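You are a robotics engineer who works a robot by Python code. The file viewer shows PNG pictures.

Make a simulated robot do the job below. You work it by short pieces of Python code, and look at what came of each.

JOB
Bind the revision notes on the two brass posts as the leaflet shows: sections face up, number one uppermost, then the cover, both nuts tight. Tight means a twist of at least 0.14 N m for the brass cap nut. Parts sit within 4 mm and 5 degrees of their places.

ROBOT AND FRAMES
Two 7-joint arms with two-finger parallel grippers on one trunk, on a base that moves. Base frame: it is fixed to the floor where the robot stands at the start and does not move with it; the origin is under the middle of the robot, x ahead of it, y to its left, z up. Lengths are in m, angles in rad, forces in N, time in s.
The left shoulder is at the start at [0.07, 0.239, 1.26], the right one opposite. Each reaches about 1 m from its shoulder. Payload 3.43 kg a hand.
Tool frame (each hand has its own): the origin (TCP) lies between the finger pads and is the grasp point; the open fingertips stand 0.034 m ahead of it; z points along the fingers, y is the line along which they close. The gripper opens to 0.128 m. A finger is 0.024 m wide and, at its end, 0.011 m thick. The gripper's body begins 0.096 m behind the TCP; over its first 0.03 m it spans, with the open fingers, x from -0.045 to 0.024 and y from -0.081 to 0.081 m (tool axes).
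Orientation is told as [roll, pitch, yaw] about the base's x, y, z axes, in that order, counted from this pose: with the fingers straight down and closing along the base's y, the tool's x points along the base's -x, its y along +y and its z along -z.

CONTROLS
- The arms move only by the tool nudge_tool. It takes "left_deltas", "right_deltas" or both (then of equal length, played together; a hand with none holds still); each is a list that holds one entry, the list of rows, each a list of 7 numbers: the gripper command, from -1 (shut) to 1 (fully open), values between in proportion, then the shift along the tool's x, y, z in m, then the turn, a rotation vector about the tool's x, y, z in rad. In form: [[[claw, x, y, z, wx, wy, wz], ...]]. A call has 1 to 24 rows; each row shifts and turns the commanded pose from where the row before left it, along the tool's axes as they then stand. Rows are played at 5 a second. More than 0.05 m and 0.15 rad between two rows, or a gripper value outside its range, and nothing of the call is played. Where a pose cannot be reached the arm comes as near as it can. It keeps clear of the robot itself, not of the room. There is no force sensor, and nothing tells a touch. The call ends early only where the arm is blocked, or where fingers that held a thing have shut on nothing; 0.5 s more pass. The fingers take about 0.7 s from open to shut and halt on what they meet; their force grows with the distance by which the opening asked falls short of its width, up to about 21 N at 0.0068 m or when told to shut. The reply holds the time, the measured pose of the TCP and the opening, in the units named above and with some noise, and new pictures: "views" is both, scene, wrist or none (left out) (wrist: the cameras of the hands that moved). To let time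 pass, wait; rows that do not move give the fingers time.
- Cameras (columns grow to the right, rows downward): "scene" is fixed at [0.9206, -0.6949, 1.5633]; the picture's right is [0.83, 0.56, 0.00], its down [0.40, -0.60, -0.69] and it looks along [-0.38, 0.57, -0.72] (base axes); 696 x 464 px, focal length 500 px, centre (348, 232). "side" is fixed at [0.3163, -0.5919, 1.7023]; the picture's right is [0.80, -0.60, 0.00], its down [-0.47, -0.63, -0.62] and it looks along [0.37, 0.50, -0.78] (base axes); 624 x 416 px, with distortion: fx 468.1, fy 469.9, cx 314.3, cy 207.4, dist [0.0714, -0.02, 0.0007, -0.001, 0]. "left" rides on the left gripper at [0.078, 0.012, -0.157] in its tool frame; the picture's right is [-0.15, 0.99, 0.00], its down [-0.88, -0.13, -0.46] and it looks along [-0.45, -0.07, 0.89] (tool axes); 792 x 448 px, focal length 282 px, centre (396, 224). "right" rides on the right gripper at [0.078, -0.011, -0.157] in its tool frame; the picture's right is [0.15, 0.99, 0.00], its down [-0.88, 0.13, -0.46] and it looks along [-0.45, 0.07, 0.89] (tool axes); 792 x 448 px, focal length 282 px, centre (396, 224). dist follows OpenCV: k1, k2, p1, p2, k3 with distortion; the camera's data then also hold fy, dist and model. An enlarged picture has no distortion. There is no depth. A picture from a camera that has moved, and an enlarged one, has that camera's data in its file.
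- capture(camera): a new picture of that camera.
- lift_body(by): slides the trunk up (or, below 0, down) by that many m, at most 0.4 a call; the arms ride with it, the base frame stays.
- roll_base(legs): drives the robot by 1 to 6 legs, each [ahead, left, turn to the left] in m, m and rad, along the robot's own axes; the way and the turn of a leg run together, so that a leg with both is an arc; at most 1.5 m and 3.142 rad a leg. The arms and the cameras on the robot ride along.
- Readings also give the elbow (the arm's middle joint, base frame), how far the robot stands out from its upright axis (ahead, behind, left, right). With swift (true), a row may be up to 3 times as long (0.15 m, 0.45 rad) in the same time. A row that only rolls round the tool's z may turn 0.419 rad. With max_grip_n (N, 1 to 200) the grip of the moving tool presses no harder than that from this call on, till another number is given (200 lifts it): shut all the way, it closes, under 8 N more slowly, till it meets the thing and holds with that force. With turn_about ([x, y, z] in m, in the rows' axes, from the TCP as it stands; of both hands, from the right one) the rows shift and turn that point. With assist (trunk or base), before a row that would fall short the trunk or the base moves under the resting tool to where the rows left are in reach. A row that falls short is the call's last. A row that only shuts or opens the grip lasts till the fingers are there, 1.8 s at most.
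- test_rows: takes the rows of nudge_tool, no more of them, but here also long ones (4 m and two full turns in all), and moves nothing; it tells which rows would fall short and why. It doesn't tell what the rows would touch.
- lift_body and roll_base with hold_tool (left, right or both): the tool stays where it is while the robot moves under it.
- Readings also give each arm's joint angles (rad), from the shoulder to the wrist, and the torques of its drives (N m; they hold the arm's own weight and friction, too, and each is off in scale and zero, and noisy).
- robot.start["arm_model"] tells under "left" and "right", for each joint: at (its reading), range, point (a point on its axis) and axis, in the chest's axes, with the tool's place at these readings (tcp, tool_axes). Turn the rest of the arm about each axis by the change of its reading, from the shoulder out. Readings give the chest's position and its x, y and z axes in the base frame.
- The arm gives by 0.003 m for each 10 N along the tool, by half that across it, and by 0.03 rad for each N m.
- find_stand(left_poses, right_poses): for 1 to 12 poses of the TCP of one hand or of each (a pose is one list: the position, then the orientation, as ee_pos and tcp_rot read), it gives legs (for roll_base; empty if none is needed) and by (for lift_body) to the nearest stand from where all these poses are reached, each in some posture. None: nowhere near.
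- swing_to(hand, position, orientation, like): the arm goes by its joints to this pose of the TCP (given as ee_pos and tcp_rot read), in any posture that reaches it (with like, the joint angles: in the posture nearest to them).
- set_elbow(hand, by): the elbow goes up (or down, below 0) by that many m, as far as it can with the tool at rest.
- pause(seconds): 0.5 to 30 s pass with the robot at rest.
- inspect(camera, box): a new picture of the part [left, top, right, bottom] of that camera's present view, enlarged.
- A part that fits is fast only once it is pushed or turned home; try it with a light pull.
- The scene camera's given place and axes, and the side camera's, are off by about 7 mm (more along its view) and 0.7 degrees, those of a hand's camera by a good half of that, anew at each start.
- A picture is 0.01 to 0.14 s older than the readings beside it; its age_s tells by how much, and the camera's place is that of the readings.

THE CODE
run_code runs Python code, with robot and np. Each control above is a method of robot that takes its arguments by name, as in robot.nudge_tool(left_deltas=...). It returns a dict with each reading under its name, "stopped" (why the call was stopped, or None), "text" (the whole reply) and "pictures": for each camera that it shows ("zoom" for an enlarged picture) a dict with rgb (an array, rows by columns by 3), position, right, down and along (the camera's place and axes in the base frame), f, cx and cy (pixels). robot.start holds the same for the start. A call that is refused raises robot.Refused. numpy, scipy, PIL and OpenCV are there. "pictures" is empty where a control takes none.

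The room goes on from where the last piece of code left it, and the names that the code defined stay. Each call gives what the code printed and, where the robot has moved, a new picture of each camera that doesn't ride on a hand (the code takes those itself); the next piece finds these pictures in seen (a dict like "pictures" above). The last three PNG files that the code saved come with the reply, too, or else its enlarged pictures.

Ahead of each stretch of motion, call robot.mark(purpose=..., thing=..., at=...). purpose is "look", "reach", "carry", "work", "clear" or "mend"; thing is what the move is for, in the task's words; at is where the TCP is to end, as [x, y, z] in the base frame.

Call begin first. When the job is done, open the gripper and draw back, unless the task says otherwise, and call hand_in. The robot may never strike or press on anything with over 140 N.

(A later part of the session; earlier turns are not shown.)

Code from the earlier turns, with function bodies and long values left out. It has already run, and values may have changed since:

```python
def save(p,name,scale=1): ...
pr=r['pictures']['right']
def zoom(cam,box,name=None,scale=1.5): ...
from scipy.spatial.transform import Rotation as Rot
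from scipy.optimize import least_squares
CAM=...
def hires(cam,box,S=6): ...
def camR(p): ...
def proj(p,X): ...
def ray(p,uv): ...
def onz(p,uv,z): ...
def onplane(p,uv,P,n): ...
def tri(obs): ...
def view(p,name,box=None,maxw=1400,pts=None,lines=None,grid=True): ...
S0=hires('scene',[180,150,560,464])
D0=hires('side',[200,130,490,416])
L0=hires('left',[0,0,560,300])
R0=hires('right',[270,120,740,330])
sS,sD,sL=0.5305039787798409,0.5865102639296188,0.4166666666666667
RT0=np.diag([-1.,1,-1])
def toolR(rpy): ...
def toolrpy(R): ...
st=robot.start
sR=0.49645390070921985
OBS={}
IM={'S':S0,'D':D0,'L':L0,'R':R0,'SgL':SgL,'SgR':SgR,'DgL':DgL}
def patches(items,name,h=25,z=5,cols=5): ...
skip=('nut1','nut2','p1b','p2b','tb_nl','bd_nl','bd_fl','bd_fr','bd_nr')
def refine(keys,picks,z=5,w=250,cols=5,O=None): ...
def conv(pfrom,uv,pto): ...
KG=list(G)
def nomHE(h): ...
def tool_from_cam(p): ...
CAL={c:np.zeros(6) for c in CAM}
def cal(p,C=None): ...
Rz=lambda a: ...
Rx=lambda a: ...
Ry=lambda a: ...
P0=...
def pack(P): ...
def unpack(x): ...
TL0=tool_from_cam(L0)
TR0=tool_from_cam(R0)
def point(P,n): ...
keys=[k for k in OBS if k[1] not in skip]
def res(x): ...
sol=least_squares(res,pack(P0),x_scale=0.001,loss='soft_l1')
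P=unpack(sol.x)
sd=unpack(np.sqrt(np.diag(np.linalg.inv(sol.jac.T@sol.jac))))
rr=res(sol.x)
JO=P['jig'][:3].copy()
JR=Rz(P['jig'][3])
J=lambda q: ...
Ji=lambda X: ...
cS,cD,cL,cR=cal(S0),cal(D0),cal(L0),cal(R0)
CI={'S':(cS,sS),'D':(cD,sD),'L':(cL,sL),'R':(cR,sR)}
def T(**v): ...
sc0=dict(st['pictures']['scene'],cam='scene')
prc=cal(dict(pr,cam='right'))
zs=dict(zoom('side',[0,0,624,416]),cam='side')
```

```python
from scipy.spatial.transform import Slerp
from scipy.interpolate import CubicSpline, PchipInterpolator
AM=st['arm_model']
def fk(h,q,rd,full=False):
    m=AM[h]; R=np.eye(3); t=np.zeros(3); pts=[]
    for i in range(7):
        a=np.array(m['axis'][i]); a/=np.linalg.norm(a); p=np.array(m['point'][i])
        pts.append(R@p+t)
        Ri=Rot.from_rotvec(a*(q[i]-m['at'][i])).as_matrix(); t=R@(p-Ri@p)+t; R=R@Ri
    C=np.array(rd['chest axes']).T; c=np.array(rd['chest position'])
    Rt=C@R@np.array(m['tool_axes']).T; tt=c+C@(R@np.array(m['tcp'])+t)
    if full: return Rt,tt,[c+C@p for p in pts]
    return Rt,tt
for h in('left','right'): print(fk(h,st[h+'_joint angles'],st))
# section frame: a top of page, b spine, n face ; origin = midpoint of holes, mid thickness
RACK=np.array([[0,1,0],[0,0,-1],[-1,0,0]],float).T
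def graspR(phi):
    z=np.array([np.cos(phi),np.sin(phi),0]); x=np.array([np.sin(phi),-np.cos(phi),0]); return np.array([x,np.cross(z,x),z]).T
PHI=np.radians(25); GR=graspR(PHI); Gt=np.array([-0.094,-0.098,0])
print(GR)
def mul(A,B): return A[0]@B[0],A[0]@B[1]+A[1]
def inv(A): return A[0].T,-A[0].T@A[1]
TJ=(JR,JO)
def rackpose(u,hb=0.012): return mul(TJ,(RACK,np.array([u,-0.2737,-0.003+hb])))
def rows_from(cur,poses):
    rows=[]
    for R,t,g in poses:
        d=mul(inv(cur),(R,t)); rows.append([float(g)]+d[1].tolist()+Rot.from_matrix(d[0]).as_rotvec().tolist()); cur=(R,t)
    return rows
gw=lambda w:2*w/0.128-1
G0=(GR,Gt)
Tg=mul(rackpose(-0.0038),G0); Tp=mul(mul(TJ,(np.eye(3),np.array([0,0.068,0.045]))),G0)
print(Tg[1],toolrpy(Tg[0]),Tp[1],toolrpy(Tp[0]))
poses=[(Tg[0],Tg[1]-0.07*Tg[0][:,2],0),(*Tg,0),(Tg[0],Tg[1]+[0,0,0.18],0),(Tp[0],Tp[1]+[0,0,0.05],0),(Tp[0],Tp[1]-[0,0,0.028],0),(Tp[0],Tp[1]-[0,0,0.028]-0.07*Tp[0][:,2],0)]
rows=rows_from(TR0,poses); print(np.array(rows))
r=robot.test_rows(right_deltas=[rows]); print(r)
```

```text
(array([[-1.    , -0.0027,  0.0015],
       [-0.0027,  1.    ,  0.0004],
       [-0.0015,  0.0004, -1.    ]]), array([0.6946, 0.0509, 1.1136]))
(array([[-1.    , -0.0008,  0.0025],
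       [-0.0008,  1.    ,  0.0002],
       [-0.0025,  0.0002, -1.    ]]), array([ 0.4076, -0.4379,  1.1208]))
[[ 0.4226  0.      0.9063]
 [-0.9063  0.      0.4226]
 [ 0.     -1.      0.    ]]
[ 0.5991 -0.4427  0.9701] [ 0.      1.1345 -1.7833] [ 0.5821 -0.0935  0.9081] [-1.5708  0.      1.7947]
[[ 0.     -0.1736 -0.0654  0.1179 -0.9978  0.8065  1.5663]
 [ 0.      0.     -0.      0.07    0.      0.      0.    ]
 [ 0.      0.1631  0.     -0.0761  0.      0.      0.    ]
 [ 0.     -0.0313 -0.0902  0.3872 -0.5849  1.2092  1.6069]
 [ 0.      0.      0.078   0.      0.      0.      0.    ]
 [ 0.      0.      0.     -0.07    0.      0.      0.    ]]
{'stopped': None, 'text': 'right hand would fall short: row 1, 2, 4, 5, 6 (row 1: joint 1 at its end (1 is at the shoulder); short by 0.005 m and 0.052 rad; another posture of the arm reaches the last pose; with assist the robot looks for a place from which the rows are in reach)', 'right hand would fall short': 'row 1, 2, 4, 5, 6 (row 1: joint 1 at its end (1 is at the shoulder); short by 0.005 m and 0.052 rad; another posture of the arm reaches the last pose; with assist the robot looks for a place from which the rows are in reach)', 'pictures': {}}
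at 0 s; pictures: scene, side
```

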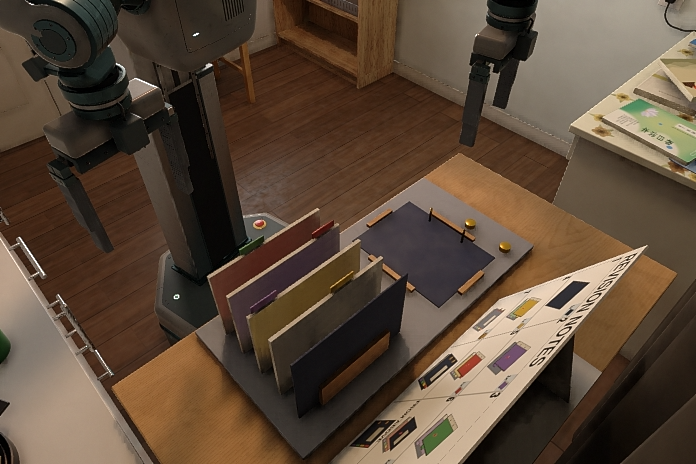

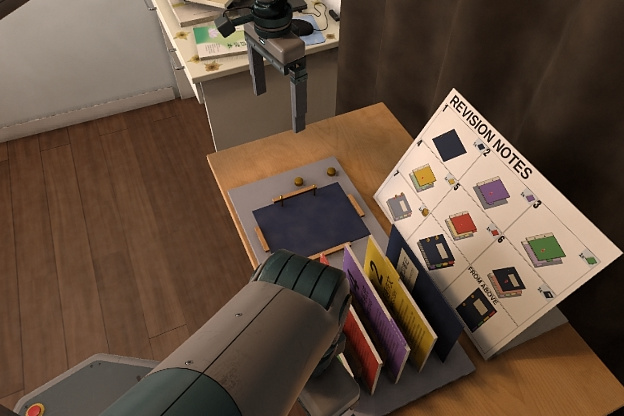

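```python
LIM=np.array(AM['right']['range'])
def rod(a,th):
    K=np.array([[0,-a[2],a[1]],[a[2],0,-a[0]],[-a[1],a[0],0]]); return np.eye(3)+np.sin(th)*K+(1-np.cos(th))*K@K
AX={h:np.array(AM[h]['axis'])/np.linalg.norm(AM[h]['axis'],axis=1)[:,None] for h in('left','right')}
PT={h:np.array(AM[h]['point']) for h in('left','right')}
def fkj(h,q,rd):
    m=AM[h]; R=np.array(rd['chest axes']).T; t=np.array(rd['chest position'],float); pts=[];ax=[]
    for i in range(7):
        a=AX[h][i]; p=PT[h][i]; pts.append(R@p+t); ax.append(R@a)
        Ri=rod(a,q[i]-m['at'][i]); t=R@(p-Ri@p)+t; R=R@Ri
    Rt=R@np.array(m['tool_axes']).T; tt=R@np.array(m['tcp'])+t
    pts=np.array(pts);ax=np.array(ax)
    return Rt,tt,pts,np.vstack([np.cross(ax,tt-pts).T,ax.T])
def ik(h,T,q0,rd,it=60):
    q=np.array(q0,float)
    for _ in range(it):
        R,t,pts,Jm=fkj(h,q,rd); e=np.r_[T[1]-t,Rot.from_matrix(T[0]@R.T).as_rotvec()]
        if np.linalg.norm(e)<1e-5: break
        dq=Jm.T@np.linalg.solve(Jm@Jm.T+1e-4*np.eye(6),e); dq*=min(1,0.4/np.abs(dq).max()); q=np.clip(q+dq,LIM[:,0],LIM[:,1])
    return q,np.linalg.norm(e),pts
rng=np.random.default_rng(0)
def family(h,T,rd,n=80):
    out=[]
    for _ in range(n):
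        q,e,pts=ik(h,T,rng.uniform(LIM[:,0],LIM[:,1]),rd)
        if e<1e-4 and all(np.abs(q-o[:7]).max()>0.3 for o in out): out.append(np.r_[q,pts[3]])
    return np.array(sorted(out,key=lambda o:(o[5]>0,o[9])))
np.set_printoptions(precision=2)
FL=np.diag([-1.,-1,1])
print('grasp');print(family('right',Tg,st)); print('place');print(family('right',(Tp[0],Tp[1]-[0,0,0.02]),st))
np.set_printoptions(precision=4)
```

```text
grasp
[[ 0.54  0.57  0.38  1.24  1.51 -2.01  1.82  0.28 -0.48  0.97]
 [ 0.65  1.09 -0.64  1.24  2.33 -1.38  1.59  0.22 -0.61  1.1 ]
 [ 1.16  1.21 -1.52  1.24  2.76 -1.21  1.33  0.24 -0.63  1.19]
 [ 1.63  0.29  2.26  1.24 -1.51 -2.01  0.35  0.47 -0.38  1.26]
 [ 1.78  0.44  2.57  1.24 -1.83 -1.74  0.37  0.45 -0.44  1.31]
 [ 0.55  0.57  0.38  1.23 -1.63  2.01 -1.33  0.28 -0.48  0.97]
 [ 0.5   0.92 -0.2   1.23 -1.11  1.57 -1.42  0.23 -0.58  1.04]
 [ 0.64  1.09 -0.62  1.23 -0.82  1.39 -1.55  0.22 -0.61  1.1 ]
 [ 1.17  1.21 -1.53  1.24 -0.37  1.21 -1.81  0.24 -0.63  1.19]
 [ 1.56  1.17 -2.14  1.24 -0.07  1.17 -2.01  0.26 -0.62  1.24]
 [ 1.63  0.29  2.26  1.24  1.63  2.01 -2.79  0.47 -0.38  1.26]
 [ 1.78  1.07 -2.57  1.24  0.2   1.18 -2.19  0.29 -0.61  1.28]]
place
[[-0.1   0.17 -0.44  2.   -0.7  -0.36 -0.8   0.05 -0.3   0.83]
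 [-0.21 -0.25 -0.04  2.    0.69 -0.36 -2.49  0.02 -0.13  0.85]
 [-0.2  -0.4   0.1   2.    0.9  -0.5  -2.8   0.02 -0.08  0.87]
 [ 0.17  0.5  -0.91  2.   -1.02 -0.77 -0.16  0.16 -0.42  0.88]
 [ 0.51  0.63 -1.38  2.   -1.   -1.11  0.09  0.25 -0.46  0.94]
 [ 0.92  0.6  -1.93  2.   -0.89 -1.45  0.35  0.36 -0.45  1.03]
 [ 1.15  0.49 -2.25  2.   -0.77 -1.65  0.53  0.42 -0.42  1.08]
 [ 1.34  0.29 -2.57  2.   -0.58 -1.86  0.79  0.47 -0.34  1.14]
 [-0.16  0.03 -0.3   2.    2.86  0.27  1.82  0.03 -0.24  0.83]
 [-0.12  0.12 -0.39  2.    2.56  0.33  2.19  0.05 -0.28  0.83]
 [-0.19 -0.11 -0.17  2.   -2.86  0.27  1.16  0.02 -0.19  0.84]
 [-0.06  0.25 -0.53  2.    2.3   0.45  2.56  0.07 -0.33  0.84]
 [-0.2  -0.4   0.1   2.   -2.25  0.49  0.34  0.02 -0.08  0.87]
 [ 0.19  0.51 -0.94  2.    2.12  0.79  3.    0.16 -0.43  0.88]
 [ 0.76  0.63 -1.72  2.    2.2   1.31 -2.89  0.32 -0.47  0.99]
 [ 1.01  0.56 -2.05  2.    2.29  1.52 -2.73  0.38 -0.44  1.04]]
at 0 s; pictures: none, as the robot has not moved
```

```python
print('base front',onz(prc,(850/1.5,133/1.5),0.1),onz(prc,(740/1.5,122/1.5),0.1),onz(prc,(965/1.5,55/1.5),0.1),'table feet',onz(prc,(543/1.5,178/1.5),0.03),onz(prc,(743/1.5,257/1.5),0.03))
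print('nuts',J([0.0219,0.1181,0]),J([0.1055,0.115,0]),'posts',J([-0.04,0.068,0]),J([0.04,0.068,0]))
print('desk corner',J(T(s=(1141,250),d=(383,157))[0]))
def stand(dx,dy,th,dz):
    return {'chest axes':Rz(th).T,'chest position':np.array([dx,dy,1.259+dz])+Rz(th)@[0.009,0,0]}
def interp(A,B,n):
    sl=Slerp([0,1],Rot.from_matrix([A[0],B[0]])); return [(sl(s).as_matrix(),A[1]+(B[1]-A[1])*s) for s in np.linspace(0,1,n+1)[1:]]
def cycle(phi,u,Gt=Gt):
    G=(graspR(phi),Gt); Tg=mul(rackpose(u),G); Tp=mul(mul(TJ,(np.eye(3),np.array([0,0.068,0.045]))),G)
    up=lambda T,d:(T[0],T[1]+[0,0,d]); back=lambda T,d:(T[0],T[1]-d*T[0][:,2])
    K=[back(Tg,0.07),Tg,up(Tg,0.18),up(Tp,0.06),up(Tp,-0.025),back(up(Tp,-0.025),0.07)]
    out=[K[0]]
    for A,B,n in zip(K[:-1],K[1:],(2,4,14,2,2)): out+=interp(A,B,n)
    return out
def track(h,path,q0,rd):
    q=np.array(q0); Q=[];E=[];PP=[]
    for T_ in path:
        q,e,pts=ik(h,T_,q,rd,it=25); Q.append(q);E.append(e);PP.append(pts)
    return np.array(Q),np.array(E),np.array(PP)
np.set_printoptions(precision=2)
for phi in (25,35):
  for sd_ in [(0,0,0,0),(0.05,0.15,-0.2,0),(0.05,0.15,-0.4,0),(0.05,0.25,-0.4,0),(0.1,0.15,0,0),(0.05,0.15,-0.3,-0.15),(0.05,0.15,-0.3,0.1),(0.03,0.05,-0.3,-0.1)]:
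    rd=stand(*sd_); Q,E,PP=track('right',cycle(np.radians(phi),0.092),[0.8,1.1,-1.0,1.23,-0.7,1.39,-1.6],rd)
    ql,el,_=ik('left',(RT0,J([0.1055,0.115,0.033])),st['left_joint angles'],rd)
    print(phi,sd_,'err %.3f'%E.max(),'left %.3f j4 %.2f'%(el,ql[3]),'\n   min',Q.min(0),'max',Q.max(0),'elbow',PP[2,3],PP[-3,3])
```

```text
base front [0.265  0.1864 0.1   ] [ 0.2841 -0.0936  0.1   ] [0.0687 0.3805 0.1   ] table feet [ 0.5001 -0.5701  0.03  ] [0.6308 0.0502 0.03  ]
nuts [0.7267 0.0268 0.8631] [0.8077 0.0061 0.8631] posts [ 0.6556 -0.0091  0.8631] [ 0.7338 -0.026   0.8631]
desk corner [0.7619 0.6852 0.7481]
25 (0, 0, 0, 0) err 0.000 left 0.017 j4 0.42 
   min [-0.33  0.07 -1.    0.34 -0.84 -0.56 -1.85] max [ 1.26  1.18 -0.31  2.21 -0.08  1.8  -1.07] elbow [ 0.34 -0.55  1.13] [ 0.04 -0.26  0.83]
25 (0.05, 0.15, -0.2, 0) err 0.113 left 0.000 j4 0.66 
   min [-0.36 -0.1  -0.93  0.03 -2.36  0.37 -2.02] max [ 1.56  0.75  0.16  2.23 -1.1   2.01  0.83] elbow [ 0.34 -0.42  1.14] [ 0.02 -0.1   0.83]
25 (0.05, 0.15, -0.4, 0) err 3.223 left 0.000 j4 1.05 
   min [ 1.27 -0.4  -1.    0.03 -1.71  1.49 -3.  ] max [ 2.97  0.54 -0.1   0.43 -1.05  2.01 -1.43] elbow [ 0.3  -0.41  1.15] [0.13 0.05 1.65]
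25 (0.05, 0.25, -0.4, 0) err 3.139 left 0.000 j4 0.61 
   min [ 1.23 -0.4  -0.99  0.03 -1.73  1.27 -3.  ] max [ 2.97  0.62 -0.    0.43 -1.06  2.01 -1.23] elbow [ 0.27 -0.34  1.17] [0.12 0.15 1.65]
25 (0.1, 0.15, 0, 0) err 0.080 left 0.000 j4 0.58 
   min [-0.66  0.31 -0.71  0.03 -1.38 -0.37 -2.07] max [ 1.27  1.39  0.06  2.41  0.27  2.01 -1.2 ] elbow [ 0.44 -0.41  1.16] [ 0.02 -0.22  0.88]
25 (0.05, 0.15, -0.3, -0.15) err 3.110 left 0.000 j4 0.96 
   min [ 1.43 -0.4  -0.97  0.03 -1.73  1.29 -3.  ] max [ 2.97  0.65 -0.24  0.43 -1.08  2.01 -1.24] elbow [ 0.33 -0.42  1.07] [0.14 0.06 1.5 ]
25 (0.05, 0.15, -0.3, 0.1) err 3.309 left 0.000 j4 0.67 
   min [ 1.11 -0.4  -0.98  0.03 -1.76  1.23 -3.  ] max [ 2.97  0.63 -0.    0.43 -1.04  2.01 -1.57] elbow [ 0.31 -0.41  1.21] [0.14 0.06 1.75]
25 (0.03, 0.05, -0.3, -0.1) err 0.057 left 0.000 j4 1.12 
   min [-0.24 -0.29 -0.96  0.03 -2.86  0.63 -1.91] max [ 1.57  0.56 -0.24  2.31 -1.06  1.99  1.19] elbow [ 0.34 -0.49  1.08] [ 0.05 -0.12  0.74]
35 (0, 0, 0, 0) err 0.000 left 0.017 j4 0.42 
   min [-0.23  0.35 -1.01  0.67 -0.94 -0.55 -1.67] max [ 1.34  1.19 -0.44  2.2  -0.27  1.65 -0.73] elbow [ 0.33 -0.56  1.14] [ 0.08 -0.37  0.85]
35 (0.05, 0.15, -0.2, 0) err 0.090 left 0.000 j4 0.66 
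   min [-0.3   0.07 -0.98  0.03 -2.13  0.52 -2.04] max [ 1.61  0.73  0.12  2.18 -1.25  2.01  0.8 ] elbow [ 0.35 -0.41  1.16] [ 0.03 -0.15  0.84]
35 (0.05, 0.15, -0.4, 0) err 3.177 left 0.000 j4 1.05 
   min [ 1.32 -0.4  -1.07  0.03 -1.77  1.56 -3.  ] max [ 2.97  0.52 -0.13  0.43 -1.17  2.01 -1.46] elbow [ 0.31 -0.41  1.17] [0.13 0.05 1.65]
35 (0.05, 0.25, -0.4, 0) err 3.054 left 0.000 j4 0.61 
   min [ 1.3  -0.4  -1.06  0.03 -1.74  1.48 -3.  ] max [ 2.97  0.61  0.19  0.43 -1.19  2.01 -1.26] elbow [ 0.28 -0.34  1.19] [0.13 0.15 1.65]
35 (0.1, 0.15, 0, 0) err 3.221 left 0.000 j4 0.58 
   min [ 1.19 -0.4  -1.03  0.03 -1.82  1.36 -3.  ] max [ 2.97  0.93 -0.46  0.17 -1.35  2.01 -2.05] elbow [0.43 0.11 1.54] [0.21 0.1  1.65]
35 (0.05, 0.15, -0.3, -0.15) err 0.160 left 0.000 j4 0.96 
   min [-0.05  0.28 -1.01  0.13 -2.52  0.59 -1.82] max [ 1.78  0.66 -0.17  2.38 -1.17  2.01  1.53] elbow [ 0.33 -0.42  1.07] [ 0.08 -0.24  0.71]
35 (0.05, 0.15, -0.3, 0.1) err 0.124 left 0.000 j4 0.67 
   min [-0.23  0.   -1.05  0.03 -1.83  0.65 -2.1 ] max [ 1.48  0.62  0.03  1.88 -1.15  1.97  0.34] elbow [ 0.32 -0.41  1.22] [ 0.04 -0.1   0.93]
35 (0.03, 0.05, -0.3, -0.1) err 0.030 left 0.000 j4 1.12 
   min [-0.03  0.16 -1.01  0.08 -2.84  0.18 -1.83] max [ 1.65  0.84 -0.51  2.29 -1.    1.95  1.6 ] elbow [ 0.38 -0.44  1.14] [ 0.08 -0.29  0.74]
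at 0 s; pictures: none, as the robot has not moved
```

```python
zg=zoom('scene',[0,305,116,382],'a.png',1.5)
zr=zoom('right',[0,0,264,149],'b.png',1.5)
np.set_printoptions(precision=2)
for phi in (25,30,35):
  for q3 in (-1.0,-1.5,-2.1):
    for u in (-0.1,-0.004):
      Q,E,PP=track('right',cycle(np.radians(phi),u),[0.1-0.7*q3,1.15,q3,1.23,-0.7,1.39,-1.6],st)
      print(phi,q3,u,'err %.3f'%E.max(),'min',Q.min(0),'max',Q.max(0),'elbow',PP[0,3],PP[2,3],PP[-3,3],'wrist',PP[0,5])
```

```text
25 -1.0 -0.1 err 0.000 min [-0.35 -0.18 -0.93  1.48 -0.52 -0.53 -1.99] max [ 0.82  1.51 -0.15  2.25  0.64  1.25 -1.34] elbow [ 0.13 -0.66  1.21] [ 0.14 -0.66  1.18] [ 0.02 -0.19  0.83] wrist [ 0.45 -0.69  1.1 ]
25 -1.0 -0.004 err 0.000 min [-0.33  0.   -0.94  1.11 -0.67 -0.52 -1.68] max [ 1.07  1.32 -0.26  2.21  0.18  1.46 -1.19] elbow [ 0.22 -0.63  1.15] [ 0.22 -0.62  1.14] [ 0.03 -0.23  0.83] wrist [ 0.54 -0.71  1.1 ]
25 -1.5 -0.1 err 0.061 min [ 0.48  0.61 -1.93  1.48 -0.49  0.3  -3.  ] max [ 1.25  1.52 -1.01  2.25  2.36  1.5  -1.37] elbow [ 0.13 -0.66  1.23] [ 0.15 -0.66  1.21] [ 0.34 -0.46  1.01] wrist [ 0.45 -0.69  1.1 ]
25 -1.5 -0.004 err 0.000 min [-0.36 -0.28 -1.38  1.11 -0.53 -0.57 -2.33] max [ 1.36  1.36 -0.07  2.21  1.01  1.4  -1.33] elbow [ 0.22 -0.63  1.19] [ 0.23 -0.63  1.18] [ 0.02 -0.17  0.84] wrist [ 0.54 -0.71  1.1 ]
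25 -2.1 -0.1 err 0.018 min [ 0.79  0.61 -2.    1.48 -0.45  0.46 -3.  ] max [ 1.8   1.52 -1.7   2.25  2.36  1.51 -1.41] elbow [ 0.14 -0.66  1.24] [ 0.17 -0.66  1.24] [ 0.35 -0.46  1.01] wrist [ 0.45 -0.69  1.1 ]
25 -2.1 -0.004 err 0.025 min [ 0.74  0.61 -1.89  1.11 -0.36  0.39 -3.  ] max [ 1.76  1.36 -1.32  2.21  2.36  1.48 -1.46] elbow [ 0.24 -0.63  1.23] [ 0.25 -0.63  1.22] [ 0.34 -0.46  1.01] wrist [ 0.54 -0.71  1.1 ]
30 -1.0 -0.1 err 0.000 min [-0.31  0.07 -0.95  1.54 -0.63 -0.52 -1.7 ] max [ 0.88  1.5  -0.27  2.24  0.36  1.24 -1.2 ] elbow [ 0.13 -0.66  1.22] [ 0.14 -0.66  1.19] [ 0.04 -0.27  0.83] wrist [ 0.45 -0.68  1.12]
30 -1.0 -0.004 err 0.000 min [-0.29  0.16 -0.97  1.17 -0.76 -0.53 -1.61] max [ 1.12  1.32 -0.33  2.2   0.03  1.43 -1.06] elbow [ 0.21 -0.63  1.17] [ 0.22 -0.62  1.15] [ 0.05 -0.3   0.83] wrist [ 0.54 -0.7   1.12]
30 -1.5 -0.1 err 0.000 min [-0.34 -0.18 -1.44  1.54 -0.59 -0.6  -2.65] max [ 1.31  1.52 -0.08  2.24  1.33  1.22 -1.25] elbow [ 0.13 -0.66  1.23] [ 0.15 -0.66  1.22] [ 0.03 -0.21  0.83] wrist [ 0.45 -0.68  1.12]
30 -1.5 -0.004 err 0.000 min [-0.32 -0.06 -1.4   1.17 -0.62 -0.54 -1.96] max [ 1.41  1.36 -0.18  2.2   0.72  1.36 -1.21] elbow [ 0.22 -0.64  1.2 ] [ 0.23 -0.63  1.19] [ 0.03 -0.24  0.83] wrist [ 0.54 -0.7   1.12]
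30 -2.1 -0.1 err 0.017 min [ 0.73  0.66 -2.02  1.54 -0.55  0.38 -3.  ] max [ 1.86  1.52 -1.57  2.24  2.33  1.32 -1.29] elbow [ 0.14 -0.66  1.25] [ 0.16 -0.66  1.24] [ 0.32 -0.48  1.01] wrist [ 0.45 -0.68  1.12]
30 -2.1 -0.004 err 0.018 min [ 0.65  0.67 -1.92  1.17 -0.45  0.28 -3.  ] max [ 1.81  1.35 -1.16  2.21  2.33  1.3  -1.36] elbow [ 0.23 -0.64  1.24] [ 0.25 -0.63  1.23] [ 0.32 -0.48  1.  ] wrist [ 0.54 -0.7   1.12]
35 -1.0 -0.1 err 0.000 min [-0.25  0.25 -0.98  1.59 -0.73 -0.5  -1.6 ] max [ 0.95  1.49 -0.36  2.22  0.09  1.28 -1.04] elbow [ 0.12 -0.66  1.23] [ 0.14 -0.66  1.2 ] [ 0.06 -0.34  0.84] wrist [ 0.45 -0.67  1.15]
35 -1.0 -0.004 err 0.000 min [-0.23  0.31 -0.99  1.23 -0.84 -0.52 -1.54] max [ 1.17  1.31 -0.41  2.19 -0.12  1.45 -0.92] elbow [ 0.21 -0.64  1.18] [ 0.22 -0.63  1.16] [ 0.07 -0.35  0.85] wrist [ 0.55 -0.69  1.15]
35 -1.5 -0.1 err 0.000 min [-0.29  0.03 -1.46  1.59 -0.69 -0.55 -2.06] max [ 1.37  1.5  -0.19  2.22  0.84  1.25 -1.11] elbow [ 0.13 -0.66  1.24] [ 0.15 -0.66  1.22] [ 0.04 -0.28  0.83] wrist [ 0.45 -0.67  1.15]
35 -1.5 -0.004 err 0.000 min [-0.27  0.16 -1.42  1.23 -0.71 -0.5  -1.63] max [ 1.46  1.35 -0.3   2.19  0.48  1.36 -1.08] elbow [ 0.22 -0.64  1.21] [ 0.23 -0.63  1.19] [ 0.05 -0.31  0.84] wrist [ 0.55 -0.69  1.15]
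35 -2.1 -0.1 err 0.011 min [ 0.65  0.71 -2.04  1.59 -0.65  0.28 -3.  ] max [ 1.91  1.5  -1.34  2.22  2.31  1.22 -1.17] elbow [ 0.13 -0.66  1.25] [ 0.16 -0.66  1.25] [ 0.3 -0.5  1. ] wrist [ 0.45 -0.67  1.15]
35 -2.1 -0.004 err 0.007 min [ 0.61  0.71 -1.94  1.23 -0.54  0.14 -3.  ] max [ 1.86  1.34 -1.05  2.19  2.31  1.28 -1.25] elbow [ 0.23 -0.64  1.25] [ 0.25 -0.63  1.24] [ 0.29 -0.5   1.  ] wrist [ 0.55 -0.69  1.15]
at 0 s; pictures: a.png, b.png
```

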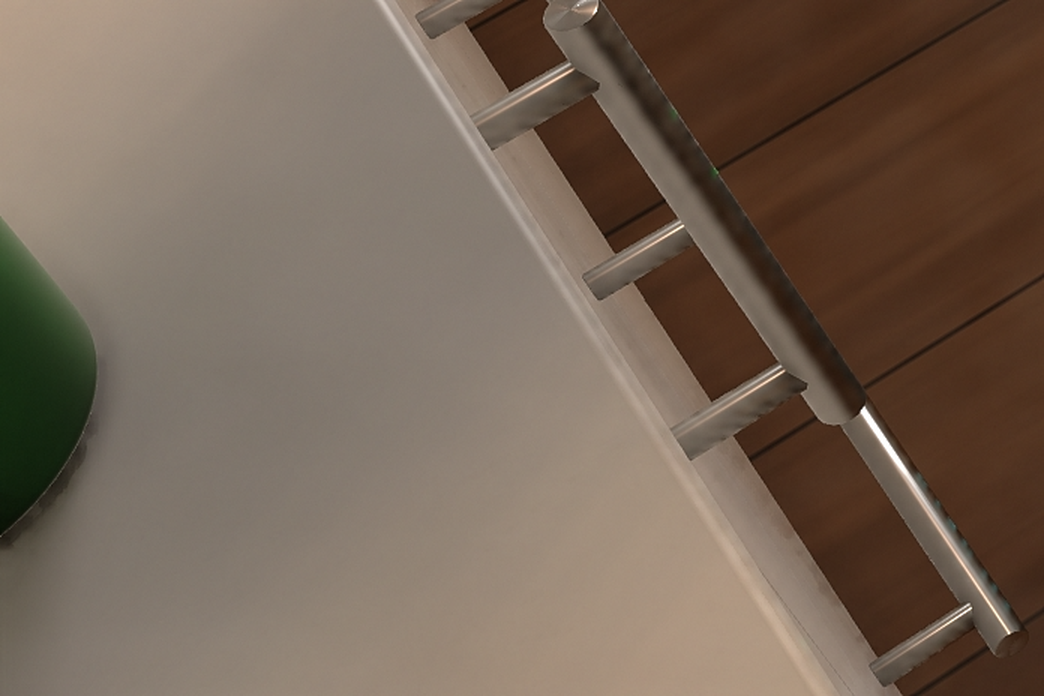

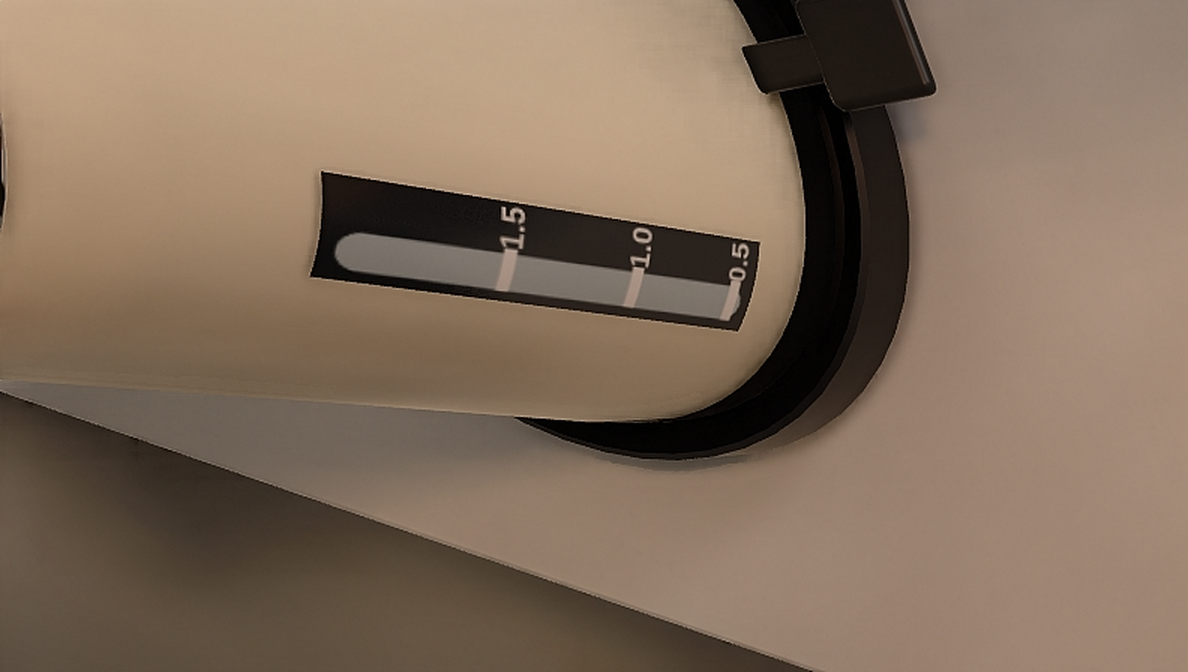

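```python
PHI=np.radians(30); Gt=np.array([-0.097,-0.112,0]); G0=(graspR(PHI),Gt)
for sd_ in [(0.08,0.07,0,0),(0.07,0.07,0,0.03),(0.08,0.09,0,0)]:
  rd=stand(*sd_)
  ql,el,_=ik('left',(RT0,J([0.1055,0.115,0.033])),st['left_joint angles'],rd); print(sd_,'left',ql,el)
  for q3 in (-0.5,-1.0):
    for u in (-0.1,-0.004,0.092):
      Q,E,PP=track('right',cycle(PHI,u,Gt),[0.1-0.7*q3,1.15,q3,1.23,-0.7,1.39,-1.6],rd)
      print(q3,u,'err %.3f'%E.max(),'min',Q.min(0),'max',Q.max(0),'elbow',PP[2,3],PP[-3,3],PP[-1,3])
rd=stand(0.08,0.07,0,0)
Q,E,PP=track('right',cycle(PHI,-0.004,Gt),[0.8,1.15,-1,1.23,-0.7,1.39,-1.6],rd); print(np.c_[Q,PP[:,3],PP[:,5]])
```

```text
(0.08, 0.07, 0, 0) left [ 1.49 -0.1  -1.9   0.79 -1.39  1.29 -2.26] 4.545409975054019e-06
-0.5 -0.1 err 0.038 min [-0.15  0.91 -1.57  1.5  -0.21  0.53 -3.  ] max [ 0.52  2.06 -0.49  2.39  2.12  1.28 -1.9 ] elbow [ 0.19 -0.59  1.3 ] [ 0.28 -0.49  1.  ] [ 0.24 -0.51  1.01]
-0.5 -0.004 err 0.036 min [-0.06  0.91 -1.56  1.18 -0.72  0.4  -3.  ] max [ 0.65  1.62 -0.41  2.39  2.12  1.58 -1.29] elbow [ 0.23 -0.58  1.16] [ 0.28 -0.49  1.  ] [ 0.24 -0.51  1.01]
-0.5 0.092 err 0.000 min [-0.57  0.31 -0.63  0.65 -1.04 -0.42 -1.73] max [ 1.08  1.37 -0.16  2.39  0.07  1.85 -1.05] elbow [ 0.34 -0.53  1.12] [ 0.03 -0.29  0.87] [-0.04 -0.3   0.9 ]
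-1.0 -0.1 err 0.011 min [ 0.35  0.91 -1.6   1.5  -0.35  0.56 -3.  ] max [ 0.63  1.81 -0.77  2.39  2.12  1.32 -1.59] elbow [ 0.17 -0.6   1.27] [ 0.28 -0.49  1.  ] [ 0.24 -0.51  1.01]
-1.0 -0.004 err 0.022 min [ 0.33  0.91 -1.57  1.18 -0.62  0.5  -3.  ] max [ 0.94  1.6  -0.8   2.39  2.12  1.52 -1.33] elbow [ 0.24 -0.58  1.19] [ 0.28 -0.49  1.  ] [ 0.24 -0.51  1.01]
-1.0 0.092 err 0.032 min [-0.09  0.91 -1.56  0.65 -0.82  0.31 -3.  ] max [ 1.23  1.47 -0.51  2.39  2.12  1.78 -1.19] elbow [ 0.34 -0.54  1.15] [ 0.28 -0.49  1.  ] [ 0.24 -0.51  1.01]
(0.07, 0.07, 0, 0.03) left [ 1.43 -0.15 -1.9   0.64 -1.4   1.28 -2.35] 6.14679736599268e-07
-0.5 -0.1 err 0.026 min [-0.19  0.86 -1.34  1.45 -0.37  0.4  -3.  ] max [ 0.34  1.99 -0.38  2.3   2.07  1.28 -1.89] elbow [ 0.17 -0.6   1.28] [ 0.23 -0.47  1.  ] [ 0.2  -0.5   1.02]
-0.5 -0.004 err 0.000 min [-0.54  0.11 -0.53  1.11 -0.77 -0.41 -2.11] max [ 0.64  1.53 -0.05  2.3   0.82  1.6  -1.32] elbow [ 0.23 -0.57  1.16] [ 0.02 -0.26  0.89] [-0.04 -0.3   0.92]
-0.5 0.092 err 0.000 min [-0.54  0.3  -0.67  0.48 -1.1  -0.33 -1.84] max [ 1.05  1.28 -0.16  2.3  -0.1   1.87 -1.06] elbow [ 0.35 -0.51  1.14] [ 0.03 -0.29  0.89] [-0.04 -0.29  0.92]
-1.0 -0.1 err 0.006 min [ 0.18  0.87 -1.37  1.45 -0.38  0.58 -3.  ] max [ 0.59  1.76 -0.8   2.3   2.07  1.31 -1.62] elbow [ 0.17 -0.6   1.27] [ 0.24 -0.47  1.  ] [ 0.2  -0.5   1.02]
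-1.0 -0.004 err 0.016 min [ 0.14  0.86 -1.35  1.11 -0.63  0.49 -3.  ] max [ 0.92  1.55 -0.84  2.3   2.07  1.52 -1.38] elbow [ 0.24 -0.58  1.2 ] [ 0.23 -0.47  1.  ] [ 0.2  -0.5   1.02]
-1.0 0.092 err 0.000 min [-0.54  0.04 -0.98  0.48 -0.86 -0.46 -2.3 ] max [ 1.19  1.4   0.    2.3   1.03  1.81 -1.24] elbow [ 0.35 -0.53  1.17] [ 0.02 -0.25  0.89] [-0.03 -0.3   0.92]
(0.08, 0.09, 0, 0) left [ 1.48 -0.16 -1.9   0.71 -1.39  1.31 -2.28] 1.854199627056669e-07
-0.5 -0.1 err 0.021 min [-0.16  0.95 -1.36  1.43 -0.21  0.57 -3.  ] max [ 0.36  2.05 -0.48  2.39  2.11  1.34 -1.9 ] elbow [ 0.19 -0.57  1.3 ] [ 0.24 -0.48  1.  ] [ 0.2  -0.5   1.02]
-0.5 -0.004 err 0.023 min [ 0.    0.95 -1.35  1.09 -0.75  0.48 -3.  ] max [ 0.68  1.63 -0.41  2.39  2.11  1.66 -1.31] elbow [ 0.23 -0.56  1.15] [ 0.24 -0.48  1.  ] [ 0.2  -0.5   1.02]
-0.5 0.092 err 0.000 min [-0.58  0.35 -0.67  0.42 -1.13 -0.39 -1.85] max [ 1.12  1.37 -0.12  2.39  0.09  1.94 -1.05] elbow [ 0.35 -0.5   1.12] [ 0.03 -0.29  0.87] [-0.04 -0.3   0.91]
-1.0 -0.1 err 0.000 min [ 0.27  0.96 -1.5   1.43 -0.34  0.6  -2.98] max [ 0.63  1.8  -0.77  2.39  2.1   1.38 -1.61] elbow [ 0.17 -0.58  1.27] [ 0.26 -0.48  1.01] [ 0.22 -0.5   1.03]
-1.0 -0.004 err 0.009 min [ 0.19  0.95 -1.39  1.09 -0.63  0.54 -3.  ] max [ 0.96  1.61 -0.8   2.39  2.11  1.59 -1.35] elbow [ 0.24 -0.56  1.19] [ 0.25 -0.48  1.  ] [ 0.21 -0.5   1.02]
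-1.0 0.092 err 0.023 min [-0.02  0.94 -1.35  0.42 -0.9   0.41 -3.  ] max [ 1.25  1.48 -0.64  2.39  2.11  1.89 -1.2 ] elbow [ 0.35 -0.51  1.15] [ 0.24 -0.48  1.  ] [ 0.2  -0.5   1.02]
[[ 0.74  1.41 -0.91  1.18 -0.57  1.52 -1.77  0.23 -0.59  1.2   0.54 -0.7   1.14]
 [ 0.71  1.4  -0.92  1.27 -0.56  1.42 -1.76  0.23 -0.59  1.2   0.55 -0.67  1.12]
 [ 0.69  1.39 -0.94  1.34 -0.57  1.33 -1.74  0.24 -0.58  1.19  0.56 -0.65  1.1 ]
 [ 0.74  1.43 -0.91  1.38 -0.58  1.36 -1.66  0.23 -0.59  1.21  0.56 -0.65  1.15]
 [ 0.8   1.45 -0.88  1.41 -0.59  1.4  -1.57  0.22 -0.59  1.22  0.56 -0.65  1.19]
 [ 0.87  1.47 -0.84  1.43 -0.6   1.45 -1.48  0.22 -0.59  1.23  0.56 -0.65  1.24]
 [ 0.94  1.46 -0.8   1.43 -0.62  1.51 -1.38  0.22 -0.59  1.24  0.56 -0.65  1.28]
 [ 0.86  1.51 -0.84  1.52 -0.5   1.36 -1.34  0.21 -0.59  1.24  0.54 -0.63  1.25]
 [ 0.78  1.55 -0.88  1.61 -0.37  1.2  -1.33  0.19 -0.6   1.25  0.53 -0.61  1.22]
 [ 0.73  1.58 -0.93  1.71 -0.23  1.05 -1.35  0.18 -0.6   1.26  0.51 -0.59  1.19]
 [ 0.68  1.6  -0.99  1.8  -0.09  0.91 -1.39  0.18 -0.6   1.26  0.5  -0.56  1.16]
 [ 0.64  1.6  -1.04  1.89  0.08  0.78 -1.46  0.18 -0.6   1.26  0.48 -0.53  1.13]
 [ 0.61  1.59 -1.09  1.98  0.28  0.66 -1.58  0.18 -0.6   1.25  0.46 -0.5   1.1 ]
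 [ 0.58  1.57 -1.14  2.06  0.54  0.57 -1.77  0.18 -0.6   1.24  0.45 -0.47  1.08]
 [ 0.54  1.53 -1.17  2.14  0.86  0.51 -2.03  0.19 -0.59  1.23  0.43 -0.43  1.05]
 [ 0.48  1.47 -1.18  2.21  1.22  0.5  -2.33  0.2  -0.59  1.2   0.41 -0.39  1.03]
 [ 0.42  1.39 -1.17  2.27  1.54  0.55 -2.61  0.21 -0.58  1.17  0.4  -0.35  1.01]
 [ 0.37  1.3  -1.17  2.32  1.79  0.63 -2.83  0.22 -0.57  1.13  0.38 -0.31  1.  ]
 [ 0.35  1.19 -1.19  2.36  1.96  0.74 -2.97  0.23 -0.55  1.09  0.37 -0.27  0.99]
 [ 0.44  1.09 -1.34  2.38  2.06  0.93 -3.    0.26 -0.53  1.06  0.36 -0.22  0.98]
 [ 0.53  0.98 -1.49  2.39  2.12  1.14 -3.    0.29 -0.51  1.03  0.35 -0.18  0.97]
 [ 0.48  0.95 -1.51  2.28  2.02  1.11 -2.93  0.28 -0.5   1.02  0.35 -0.18  0.93]
 [ 0.44  0.91 -1.52  2.16  1.93  1.1  -2.83  0.28 -0.49  1.    0.35 -0.18  0.88]
 [ 0.39  0.95 -1.55  2.21  1.86  1.14 -2.82  0.26 -0.5   1.01  0.32 -0.19  0.88]
 [ 0.33  0.99 -1.57  2.24  1.79  1.17 -2.81  0.24 -0.51  1.01  0.28 -0.2   0.88]]
at 0 s; pictures: none, as the robot has not moved
```

```python
np.set_printoptions(precision=3)
zgc=cal(dict(zg,cam='scene'))
for z in (0.8,0.83,0.86):
    pts=np.array([onz(zgc,np.array(q)/1.5,z) for q in [(94,342),(97,370),(92,410),(75,450),(40,497),(0,537)]])[:,:2]
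    A=np.c_[2*pts,np.ones(len(pts))]; s=np.linalg.lstsq(A,(pts**2).sum(1),rcond=None)[0]; print(z,s[:2],np.sqrt(s[2]+s[:2]@s[:2]), 'edge v',Ji(onz(cal(sc0),(150,464),z))[1],Ji(onz(prc,(414/1.5,268/1.5),z))[1])
def graspR(phi):
    z=np.array([np.cos(phi),np.sin(phi),0]); x=-np.array([np.sin(phi),-np.cos(phi),0]); return np.array([x,np.cross(z,x),z]).T
G0=(graspR(PHI),Gt)
np.set_printoptions(precision=2)
for sd_ in [(0.09,0.10,0,0),(0.09,0.10,0,0.03)]:
  rd=stand(*sd_)
  ql,el,_=ik('left',(RT0,J([0.1055,0.115,0.033])),st['left_joint angles'],rd); print(sd_,'left',ql,el)
  for q3 in (-0.5,-1.0,-1.5):
    for u in (-0.1,-0.004,0.092):
      Q,E,PP=track('right',cycle(PHI,u,Gt),[0.1-0.7*q3,1.15,q3,1.23,-0.7,1.39,1.5],rd)
      print(q3,u,'err %.3f'%E.max(),'min',Q.min(0),'max',Q.max(0),'elbow',PP[2,3],PP[-3,3],PP[-1,3])
```

```text
0.8 [ 0.156 -0.674] 0.03818763449039769 edge v -0.5714752400101535 -0.5737476037915569
0.83 [ 0.186 -0.675] 0.03669995900539261 edge v -0.5705052265264418 -0.5648574295176964
0.86 [ 0.216 -0.676] 0.03521228352039024 edge v -0.56953521304273 -0.555967255243836
(0.09, 0.1, 0, 0) left [ 1.49 -0.16 -1.9   0.75 -1.39  1.3  -2.24] 8.574768960398706e-06
-0.5 -0.1 err 0.000 min [-0.15  0.91 -1.    1.41 -0.17  0.62  0.04] max [ 0.11  2.07 -0.54  2.4   2.12  1.37  1.2 ] elbow [ 0.2  -0.56  1.31] [ 0.19 -0.46  0.98] [ 0.15 -0.48  1.01]
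-0.5 -0.004 err 0.000 min [-0.15  0.9  -0.99  1.07 -0.73  0.56  0.04] max [ 0.64  1.67 -0.4   2.4   2.12  1.67  1.79] elbow [ 0.24 -0.55  1.16] [ 0.18 -0.46  0.97] [ 0.15 -0.48  1.  ]
-0.5 0.092 err 0.000 min [-0.62  0.34 -0.68  0.39 -1.14 -0.38  1.26] max [ 1.11  1.43 -0.09  2.4   0.29  1.96  2.05] elbow [ 0.36 -0.5   1.13] [ 0.03 -0.28  0.88] [-0.04 -0.3   0.92]
-1.0 -0.1 err 0.000 min [ 0.29  0.99 -1.55  1.41 -0.32  0.64  0.2 ] max [ 0.62  1.83 -0.79  2.4   2.06  1.4   1.49] elbow [ 0.18 -0.57  1.27] [ 0.27 -0.48  1.02] [ 0.23 -0.5   1.04]
-1.0 -0.004 err 0.000 min [ 0.18  0.98 -1.41  1.07 -0.61  0.58  0.16] max [ 0.93  1.64 -0.79  2.4   2.07  1.61  1.76] elbow [ 0.24 -0.56  1.19] [ 0.25 -0.48  1.01] [ 0.21 -0.5   1.03]
-1.0 0.092 err 0.000 min [-0.17  0.9  -0.98  0.39 -0.9   0.5   0.03] max [ 1.24  1.52 -0.85  2.4   2.12  1.92  1.91] elbow [ 0.35 -0.51  1.15] [ 0.18 -0.46  0.97] [ 0.14 -0.48  1.  ]
-1.5 -0.1 err 0.000 min [ 0.68  0.95 -2.05  1.41 -0.46  0.61  0.32] max [ 1.18  1.77 -1.2   2.4   2.05  1.45  1.67] elbow [ 0.17 -0.57  1.26] [ 0.35 -0.47  1.06] [ 0.31 -0.49  1.06]
-1.5 -0.004 err 0.000 min [ 0.53  0.98 -1.85  1.07 -0.56  0.6   0.27] max [ 1.33  1.63 -1.25  2.4   2.05  1.57  1.76] elbow [ 0.25 -0.56  1.22] [ 0.32 -0.48  1.04] [ 0.28 -0.49  1.05]
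-1.5 0.092 err 0.000 min [ 0.34  0.99 -1.61  0.39 -0.64  0.56  0.21] max [ 1.47  1.53 -1.32  2.4   2.06  1.87  1.83] elbow [ 0.36 -0.51  1.18] [ 0.28 -0.48  1.02] [ 0.24 -0.5   1.04]
(0.09, 0.1, 0, 0.03) left [ 1.44 -0.18 -1.92  0.69 -1.4   1.27 -2.27] 3.873926309556959e-07
-0.5 -0.1 err 0.000 min [-0.27  0.82 -0.84  1.38 -0.23  0.59  0.06] max [-0.02  2.05 -0.45  2.32  2.05  1.35  1.14] elbow [ 0.2  -0.57  1.31] [ 0.15 -0.43  0.98] [ 0.11 -0.46  1.01]
-0.5 -0.004 err 0.000 min [-0.33  0.78 -0.77  1.04 -0.75  0.51  0.03] max [ 0.57  1.62 -0.41  2.32  2.07  1.66  1.72] elbow [ 0.24 -0.54  1.17] [ 0.14 -0.42  0.97] [ 0.09 -0.45  1.  ]
-0.5 0.092 err 2.543 min [ 1.17 -0.4  -1.25  0.03 -1.76  1.43 -3.  ] max [ 2.97  0.92 -0.51  0.17 -0.98  2.01  1.11] elbow [0.2  0.05 1.68] [0.21 0.06 1.67] [0.21 0.05 1.67]
-1.0 -0.1 err 0.000 min [ 0.19  0.95 -1.45  1.38 -0.32  0.67  0.24] max [ 0.54  1.81 -0.83  2.32  2.    1.38  1.42] elbow [ 0.18 -0.57  1.29] [ 0.25 -0.47  1.03] [ 0.22 -0.49  1.05]
-1.0 -0.004 err 0.000 min [ 0.06  0.93 -1.29  1.04 -0.6   0.61  0.2 ] max [ 0.88  1.6  -0.82  2.32  2.    1.59  1.69] elbow [ 0.25 -0.55  1.21] [ 0.23 -0.46  1.02] [ 0.19 -0.49  1.04]
-1.0 0.092 err 3.193 min [ 1.   -0.4  -1.97  0.03 -1.89  1.04 -3.  ] max [ 2.97  0.93 -1.02  0.17 -0.94  2.01  1.09] elbow [0.49 0.06 1.09] [0.39 0.06 1.6 ] [0.33 0.06 1.64]
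-1.5 -0.1 err 0.000 min [ 0.57  0.93 -1.94  1.38 -0.45  0.67  0.35] max [ 1.13  1.75 -1.24  2.32  2.    1.4   1.58] elbow [ 0.18 -0.57  1.28] [ 0.33 -0.46  1.06] [ 0.29 -0.48  1.07]
-1.5 -0.004 err 0.000 min [ 0.43  0.95 -1.76  1.04 -0.55  0.65  0.3 ] max [ 1.28  1.6  -1.27  2.32  1.99  1.55  1.68] elbow [ 0.26 -0.55  1.24] [ 0.3  -0.47  1.05] [ 0.26 -0.49  1.06]
-1.5 0.092 err 3.281 min [-1.15 -0.4  -2.57  0.03 -2.41  0.77 -3.  ] max [ 1.56  0.94 -1.05  2.34 -0.45  2.01  1.07] elbow [0.44 0.06 1.03] [0.53 0.05 1.16] [0.49 0.05 1.07]
at 0 s; pictures: none, as the robot has not moved
```

```python
np.set_printoptions(precision=4)
Tg=mul(rackpose(-0.0038),G0); Tpre=(Tg[0],Tg[1]-0.075*Tg[0][:,2])
robot.mark(purpose='reach',thing='section four (purple)',at=Tg[1].round(4).tolist())
r=robot.roll_base(legs=[[0.09,0.09,0]],hold_tool='left'); print(r['text']); last=r
def toolnow(h):
    return tool_from_cam(dict(robot.capture(camera=h)['pictures'][h],cam=h))
for h in('left','right'):
    Tn=toolnow(h); print(Tn[1],toolrpy(Tn[0]))
q,e,pts=ik('right',Tpre,[0.8,1.4,-1.0,1.1,-0.6,1.55,1.4],r); print(q,e,pts[3])
q0=np.array(r['right_joint angles'])
for s in np.linspace(0,1,11):
    R_,t_,pts,_=fkj('right',q0+(q-q0)*s,r); print(Ji(t_+R_@[0,0.07,0.034]),Ji(t_+R_@[0,-0.07,0.034]),Ji(t_+R_@[0.1,0,-0.16]),pts[3])
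```

```text
time_s: 3.5
left_ee_pos: [0.7008, 0.0472, 1.112]
left_tcp_rot: [0.001, 0.001, 0.001]
left_width: 0.1281
left_joint angles: [1.871, 0.154, -1.768, 1.489, -1.262, 1.452, -1.854]
left_joint torques: [29.28, 2.88, 8.62, -1.57, -0.09, 0.18, 0.04]
left_elbow: [0.5716, 0.3608, 1.3817]
right_ee_pos: [0.5038, -0.351, 1.1189]
right_tcp_rot: [0.001, 0.002, 0.0]
right_width: 0.1282
right_joint angles: [-0.161, 2.3, -0.065, 2.231, -1.072, 0.967, -2.604]
right_joint torques: [10.72, 18.27, 6.42, -5.56, 0.13, 0.04, -0.02]
right_elbow: [0.2379, -0.4721, 1.5365]
trunk travel left (down, up): [-0.74, 0.2]
robot x, y, heading: [0.0913, 0.0906, 0.001]
stands out: [0.658, 0.299, 0.343, 0.649]
chest position: [0.0963, 0.0881, 1.259]
chest axes: [[1.0, 0.0, -0.0036], [0.0, 1.0, 0.0016], [0.0036, -0.0016, 1.0]]
[0.7    0.0473 1.1115] [0.0005 0.0019 0.0026]
[ 0.5043 -0.3499  1.1196] [ 0.002  -0.0003  0.0004]
[ 0.8029  1.4142 -0.979   1.1075 -0.5596  1.5781  1.3347] 3.7248079345179277e-06 [ 0.2416 -0.5685  1.2073]
[-0.1364 -0.2274  0.2231] [-0.1068 -0.3642  0.2228] [-0.2191 -0.3173  0.417 ] [ 0.2392 -0.4705  1.5343]
[-0.079  -0.2667  0.2363] [-0.1279 -0.3974  0.2258] [-0.1993 -0.3118  0.4261] [ 0.21   -0.4961  1.5086]
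[-0.0361 -0.3233  0.241 ] [-0.1467 -0.4076  0.2248] [-0.1566 -0.319   0.4359] [ 0.1862 -0.5186  1.478 ]
[-0.0137 -0.386   0.2327] [-0.1526 -0.4018  0.2245] [-0.1009 -0.3486  0.4414] [ 0.1688 -0.5377  1.4435]
[-0.0119 -0.4416  0.2113] [-0.1413 -0.3904  0.2267] [-0.045  -0.4011  0.4345] [ 0.1584 -0.5533  1.4064]
[-0.0258 -0.4797  0.1816] [-0.1141 -0.3822  0.2296] [ 0.0003 -0.4677  0.409 ] [ 0.1552 -0.5652  1.3681]
[-0.0477 -0.4953  0.1514] [-0.0759 -0.382   0.2287] [ 0.0283 -0.5349  0.364 ] [ 0.1593 -0.5734  1.3301]
[-0.0694 -0.4894  0.1289] [-0.0334 -0.3891  0.2197] [ 0.0378 -0.5895  0.305 ] [ 0.1706 -0.5778  1.2938]
[-0.0838 -0.4679  0.1194] [ 0.0073 -0.399   0.2004] [ 0.0316 -0.623   0.2424] [ 0.1886 -0.5784  1.2604]
[-0.0861 -0.438   0.1244] [ 0.0414 -0.4062  0.1727] [ 0.0154 -0.6334  0.1881] [ 0.2126 -0.5753  1.2312]
[-0.0738 -0.4062  0.1415] [ 0.0662 -0.4062  0.1415] [-0.0038 -0.6242  0.1519] [ 0.2416 -0.5685  1.2073]
at 3 s; pictures: scene, side
```

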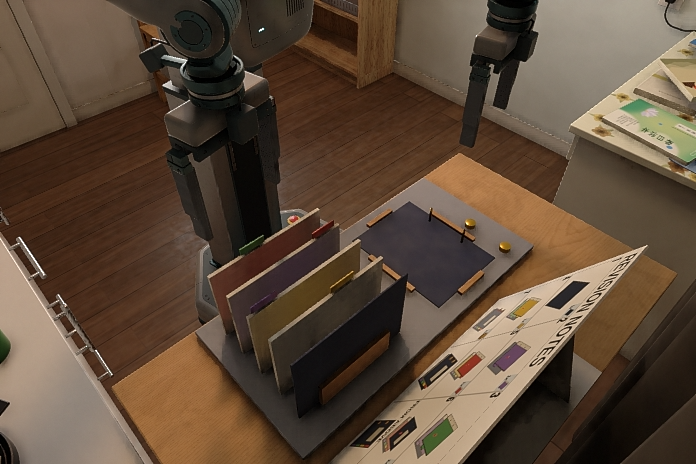

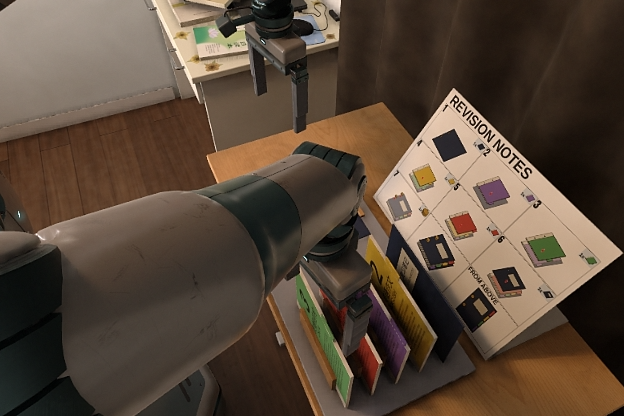

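```python
def boxdist(p,lo,hi): return np.linalg.norm(np.maximum(np.maximum(np.array(lo)-p,p-np.array(hi)),0),axis=-1)
def handpts(w=0.128):
    y=w/2+0.015
    pts=[[x,s*y,z] for x in(-0.012,0.012) for s in(-1,1) for z in np.linspace(-0.096,0.034,6)]
    pts+=[[x,yy,z] for x in(-0.024,0.024) for yy in np.linspace(-0.072,0.072,5) for z in(-0.096,-0.145)]
    pts+=[[-0.047,yy,z] for yy in(-0.02,0.02) for z in(-0.1,-0.145)]+[[0.108,yy,z] for yy in(-0.035,0.035) for z in(-0.145,-0.19)]
    return np.array(pts)
Tpre=(Tg[0],Tg[1]-0.11*Tg[0][:,2]+[0,0,0.01])
q,e,pts=ik('right',Tpre,[0.8,1.4,-1.05,1.1,-0.6,1.55,1.4],last); print(q,e,pts[3])
dm=[]
for s in np.linspace(0,1,21):
    R_,t_,pts,_=fkj('right',q0+(q-q0)*s,last); dm.append(boxdist(Ji(handpts()@R_.T+t_),[-0.103,-0.382,-0.02],[0.094,-0.165,0.162]).min())
print(np.array(dm))
if min(dm)>0.035:
    r=robot.swing_to(hand='right',position=Tpre[1].tolist(),orientation=toolrpy(Tpre[0]).tolist(),like=q.tolist()); print(r['text']); last=r
    print(Tpre[1],toolrpy(Tpre[0])); CMD={'right':Tpre}
    Tn=toolnow('right'); print(Tn[1],toolrpy(Tn[0]))
    save(robot.capture(camera='right')['pictures']['right'],'a.png',1.5)
```

```text
[ 0.8871  1.4106 -0.9872  1.0034 -0.5882  1.6946  1.3423] 9.526454240475083e-07 [ 0.2468 -0.5682  1.213 ]
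[0.0608 0.0667 0.0763 0.0841 0.0863 0.0847 0.0847 0.0874 0.0908 0.0885 0.086  0.0854 0.087  0.0873 0.0842 0.0792 0.0737 0.0684 0.064  0.0573 0.0515]
time_s: 10.2
left_ee_pos: [0.7006, 0.0471, 1.1123]
left_tcp_rot: [0.001, 0.001, 0.001]
left_width: 0.1281
left_joint angles: [1.871, 0.157, -1.768, 1.491, -1.262, 1.452, -1.854]
left_joint torques: [28.55, 2.54, 8.45, -2.02, -0.17, 0.12, -0.06]
left_elbow: [0.5726, 0.3632, 1.3791]
right_ee_pos: [0.5793, -0.5382, 1.0491]
right_tcp_rot: [0.001, -1.047, 1.361]
right_width: 0.1282
right_joint angles: [0.803, 1.421, -0.888, 1.038, -0.599, 1.684, 1.36]
right_joint torques: [11.27, 21.97, 8.1, -0.44, 1.16, 0.15, 0.05]
right_elbow: [0.2382, -0.571, 1.2119]
trunk travel left (down, up): [-0.74, 0.2]
robot x, y, heading: [0.0913, 0.0906, 0.001]
stands out: [0.658, 0.299, 0.342, 0.889]
chest position: [0.0952, 0.0869, 1.2596]
chest axes: [[1.0, 0.0, -0.0035], [0.0, 1.0, 0.0026], [0.0035, -0.0026, 1.0]]
[ 0.5784 -0.5387  1.0491] [ 0.     -1.0472  1.3583]
[ 0.5788 -0.5385  1.049 ] [ 0.0002 -1.0473  1.3589]
at 10 s; pictures: scene, side, a.png
```

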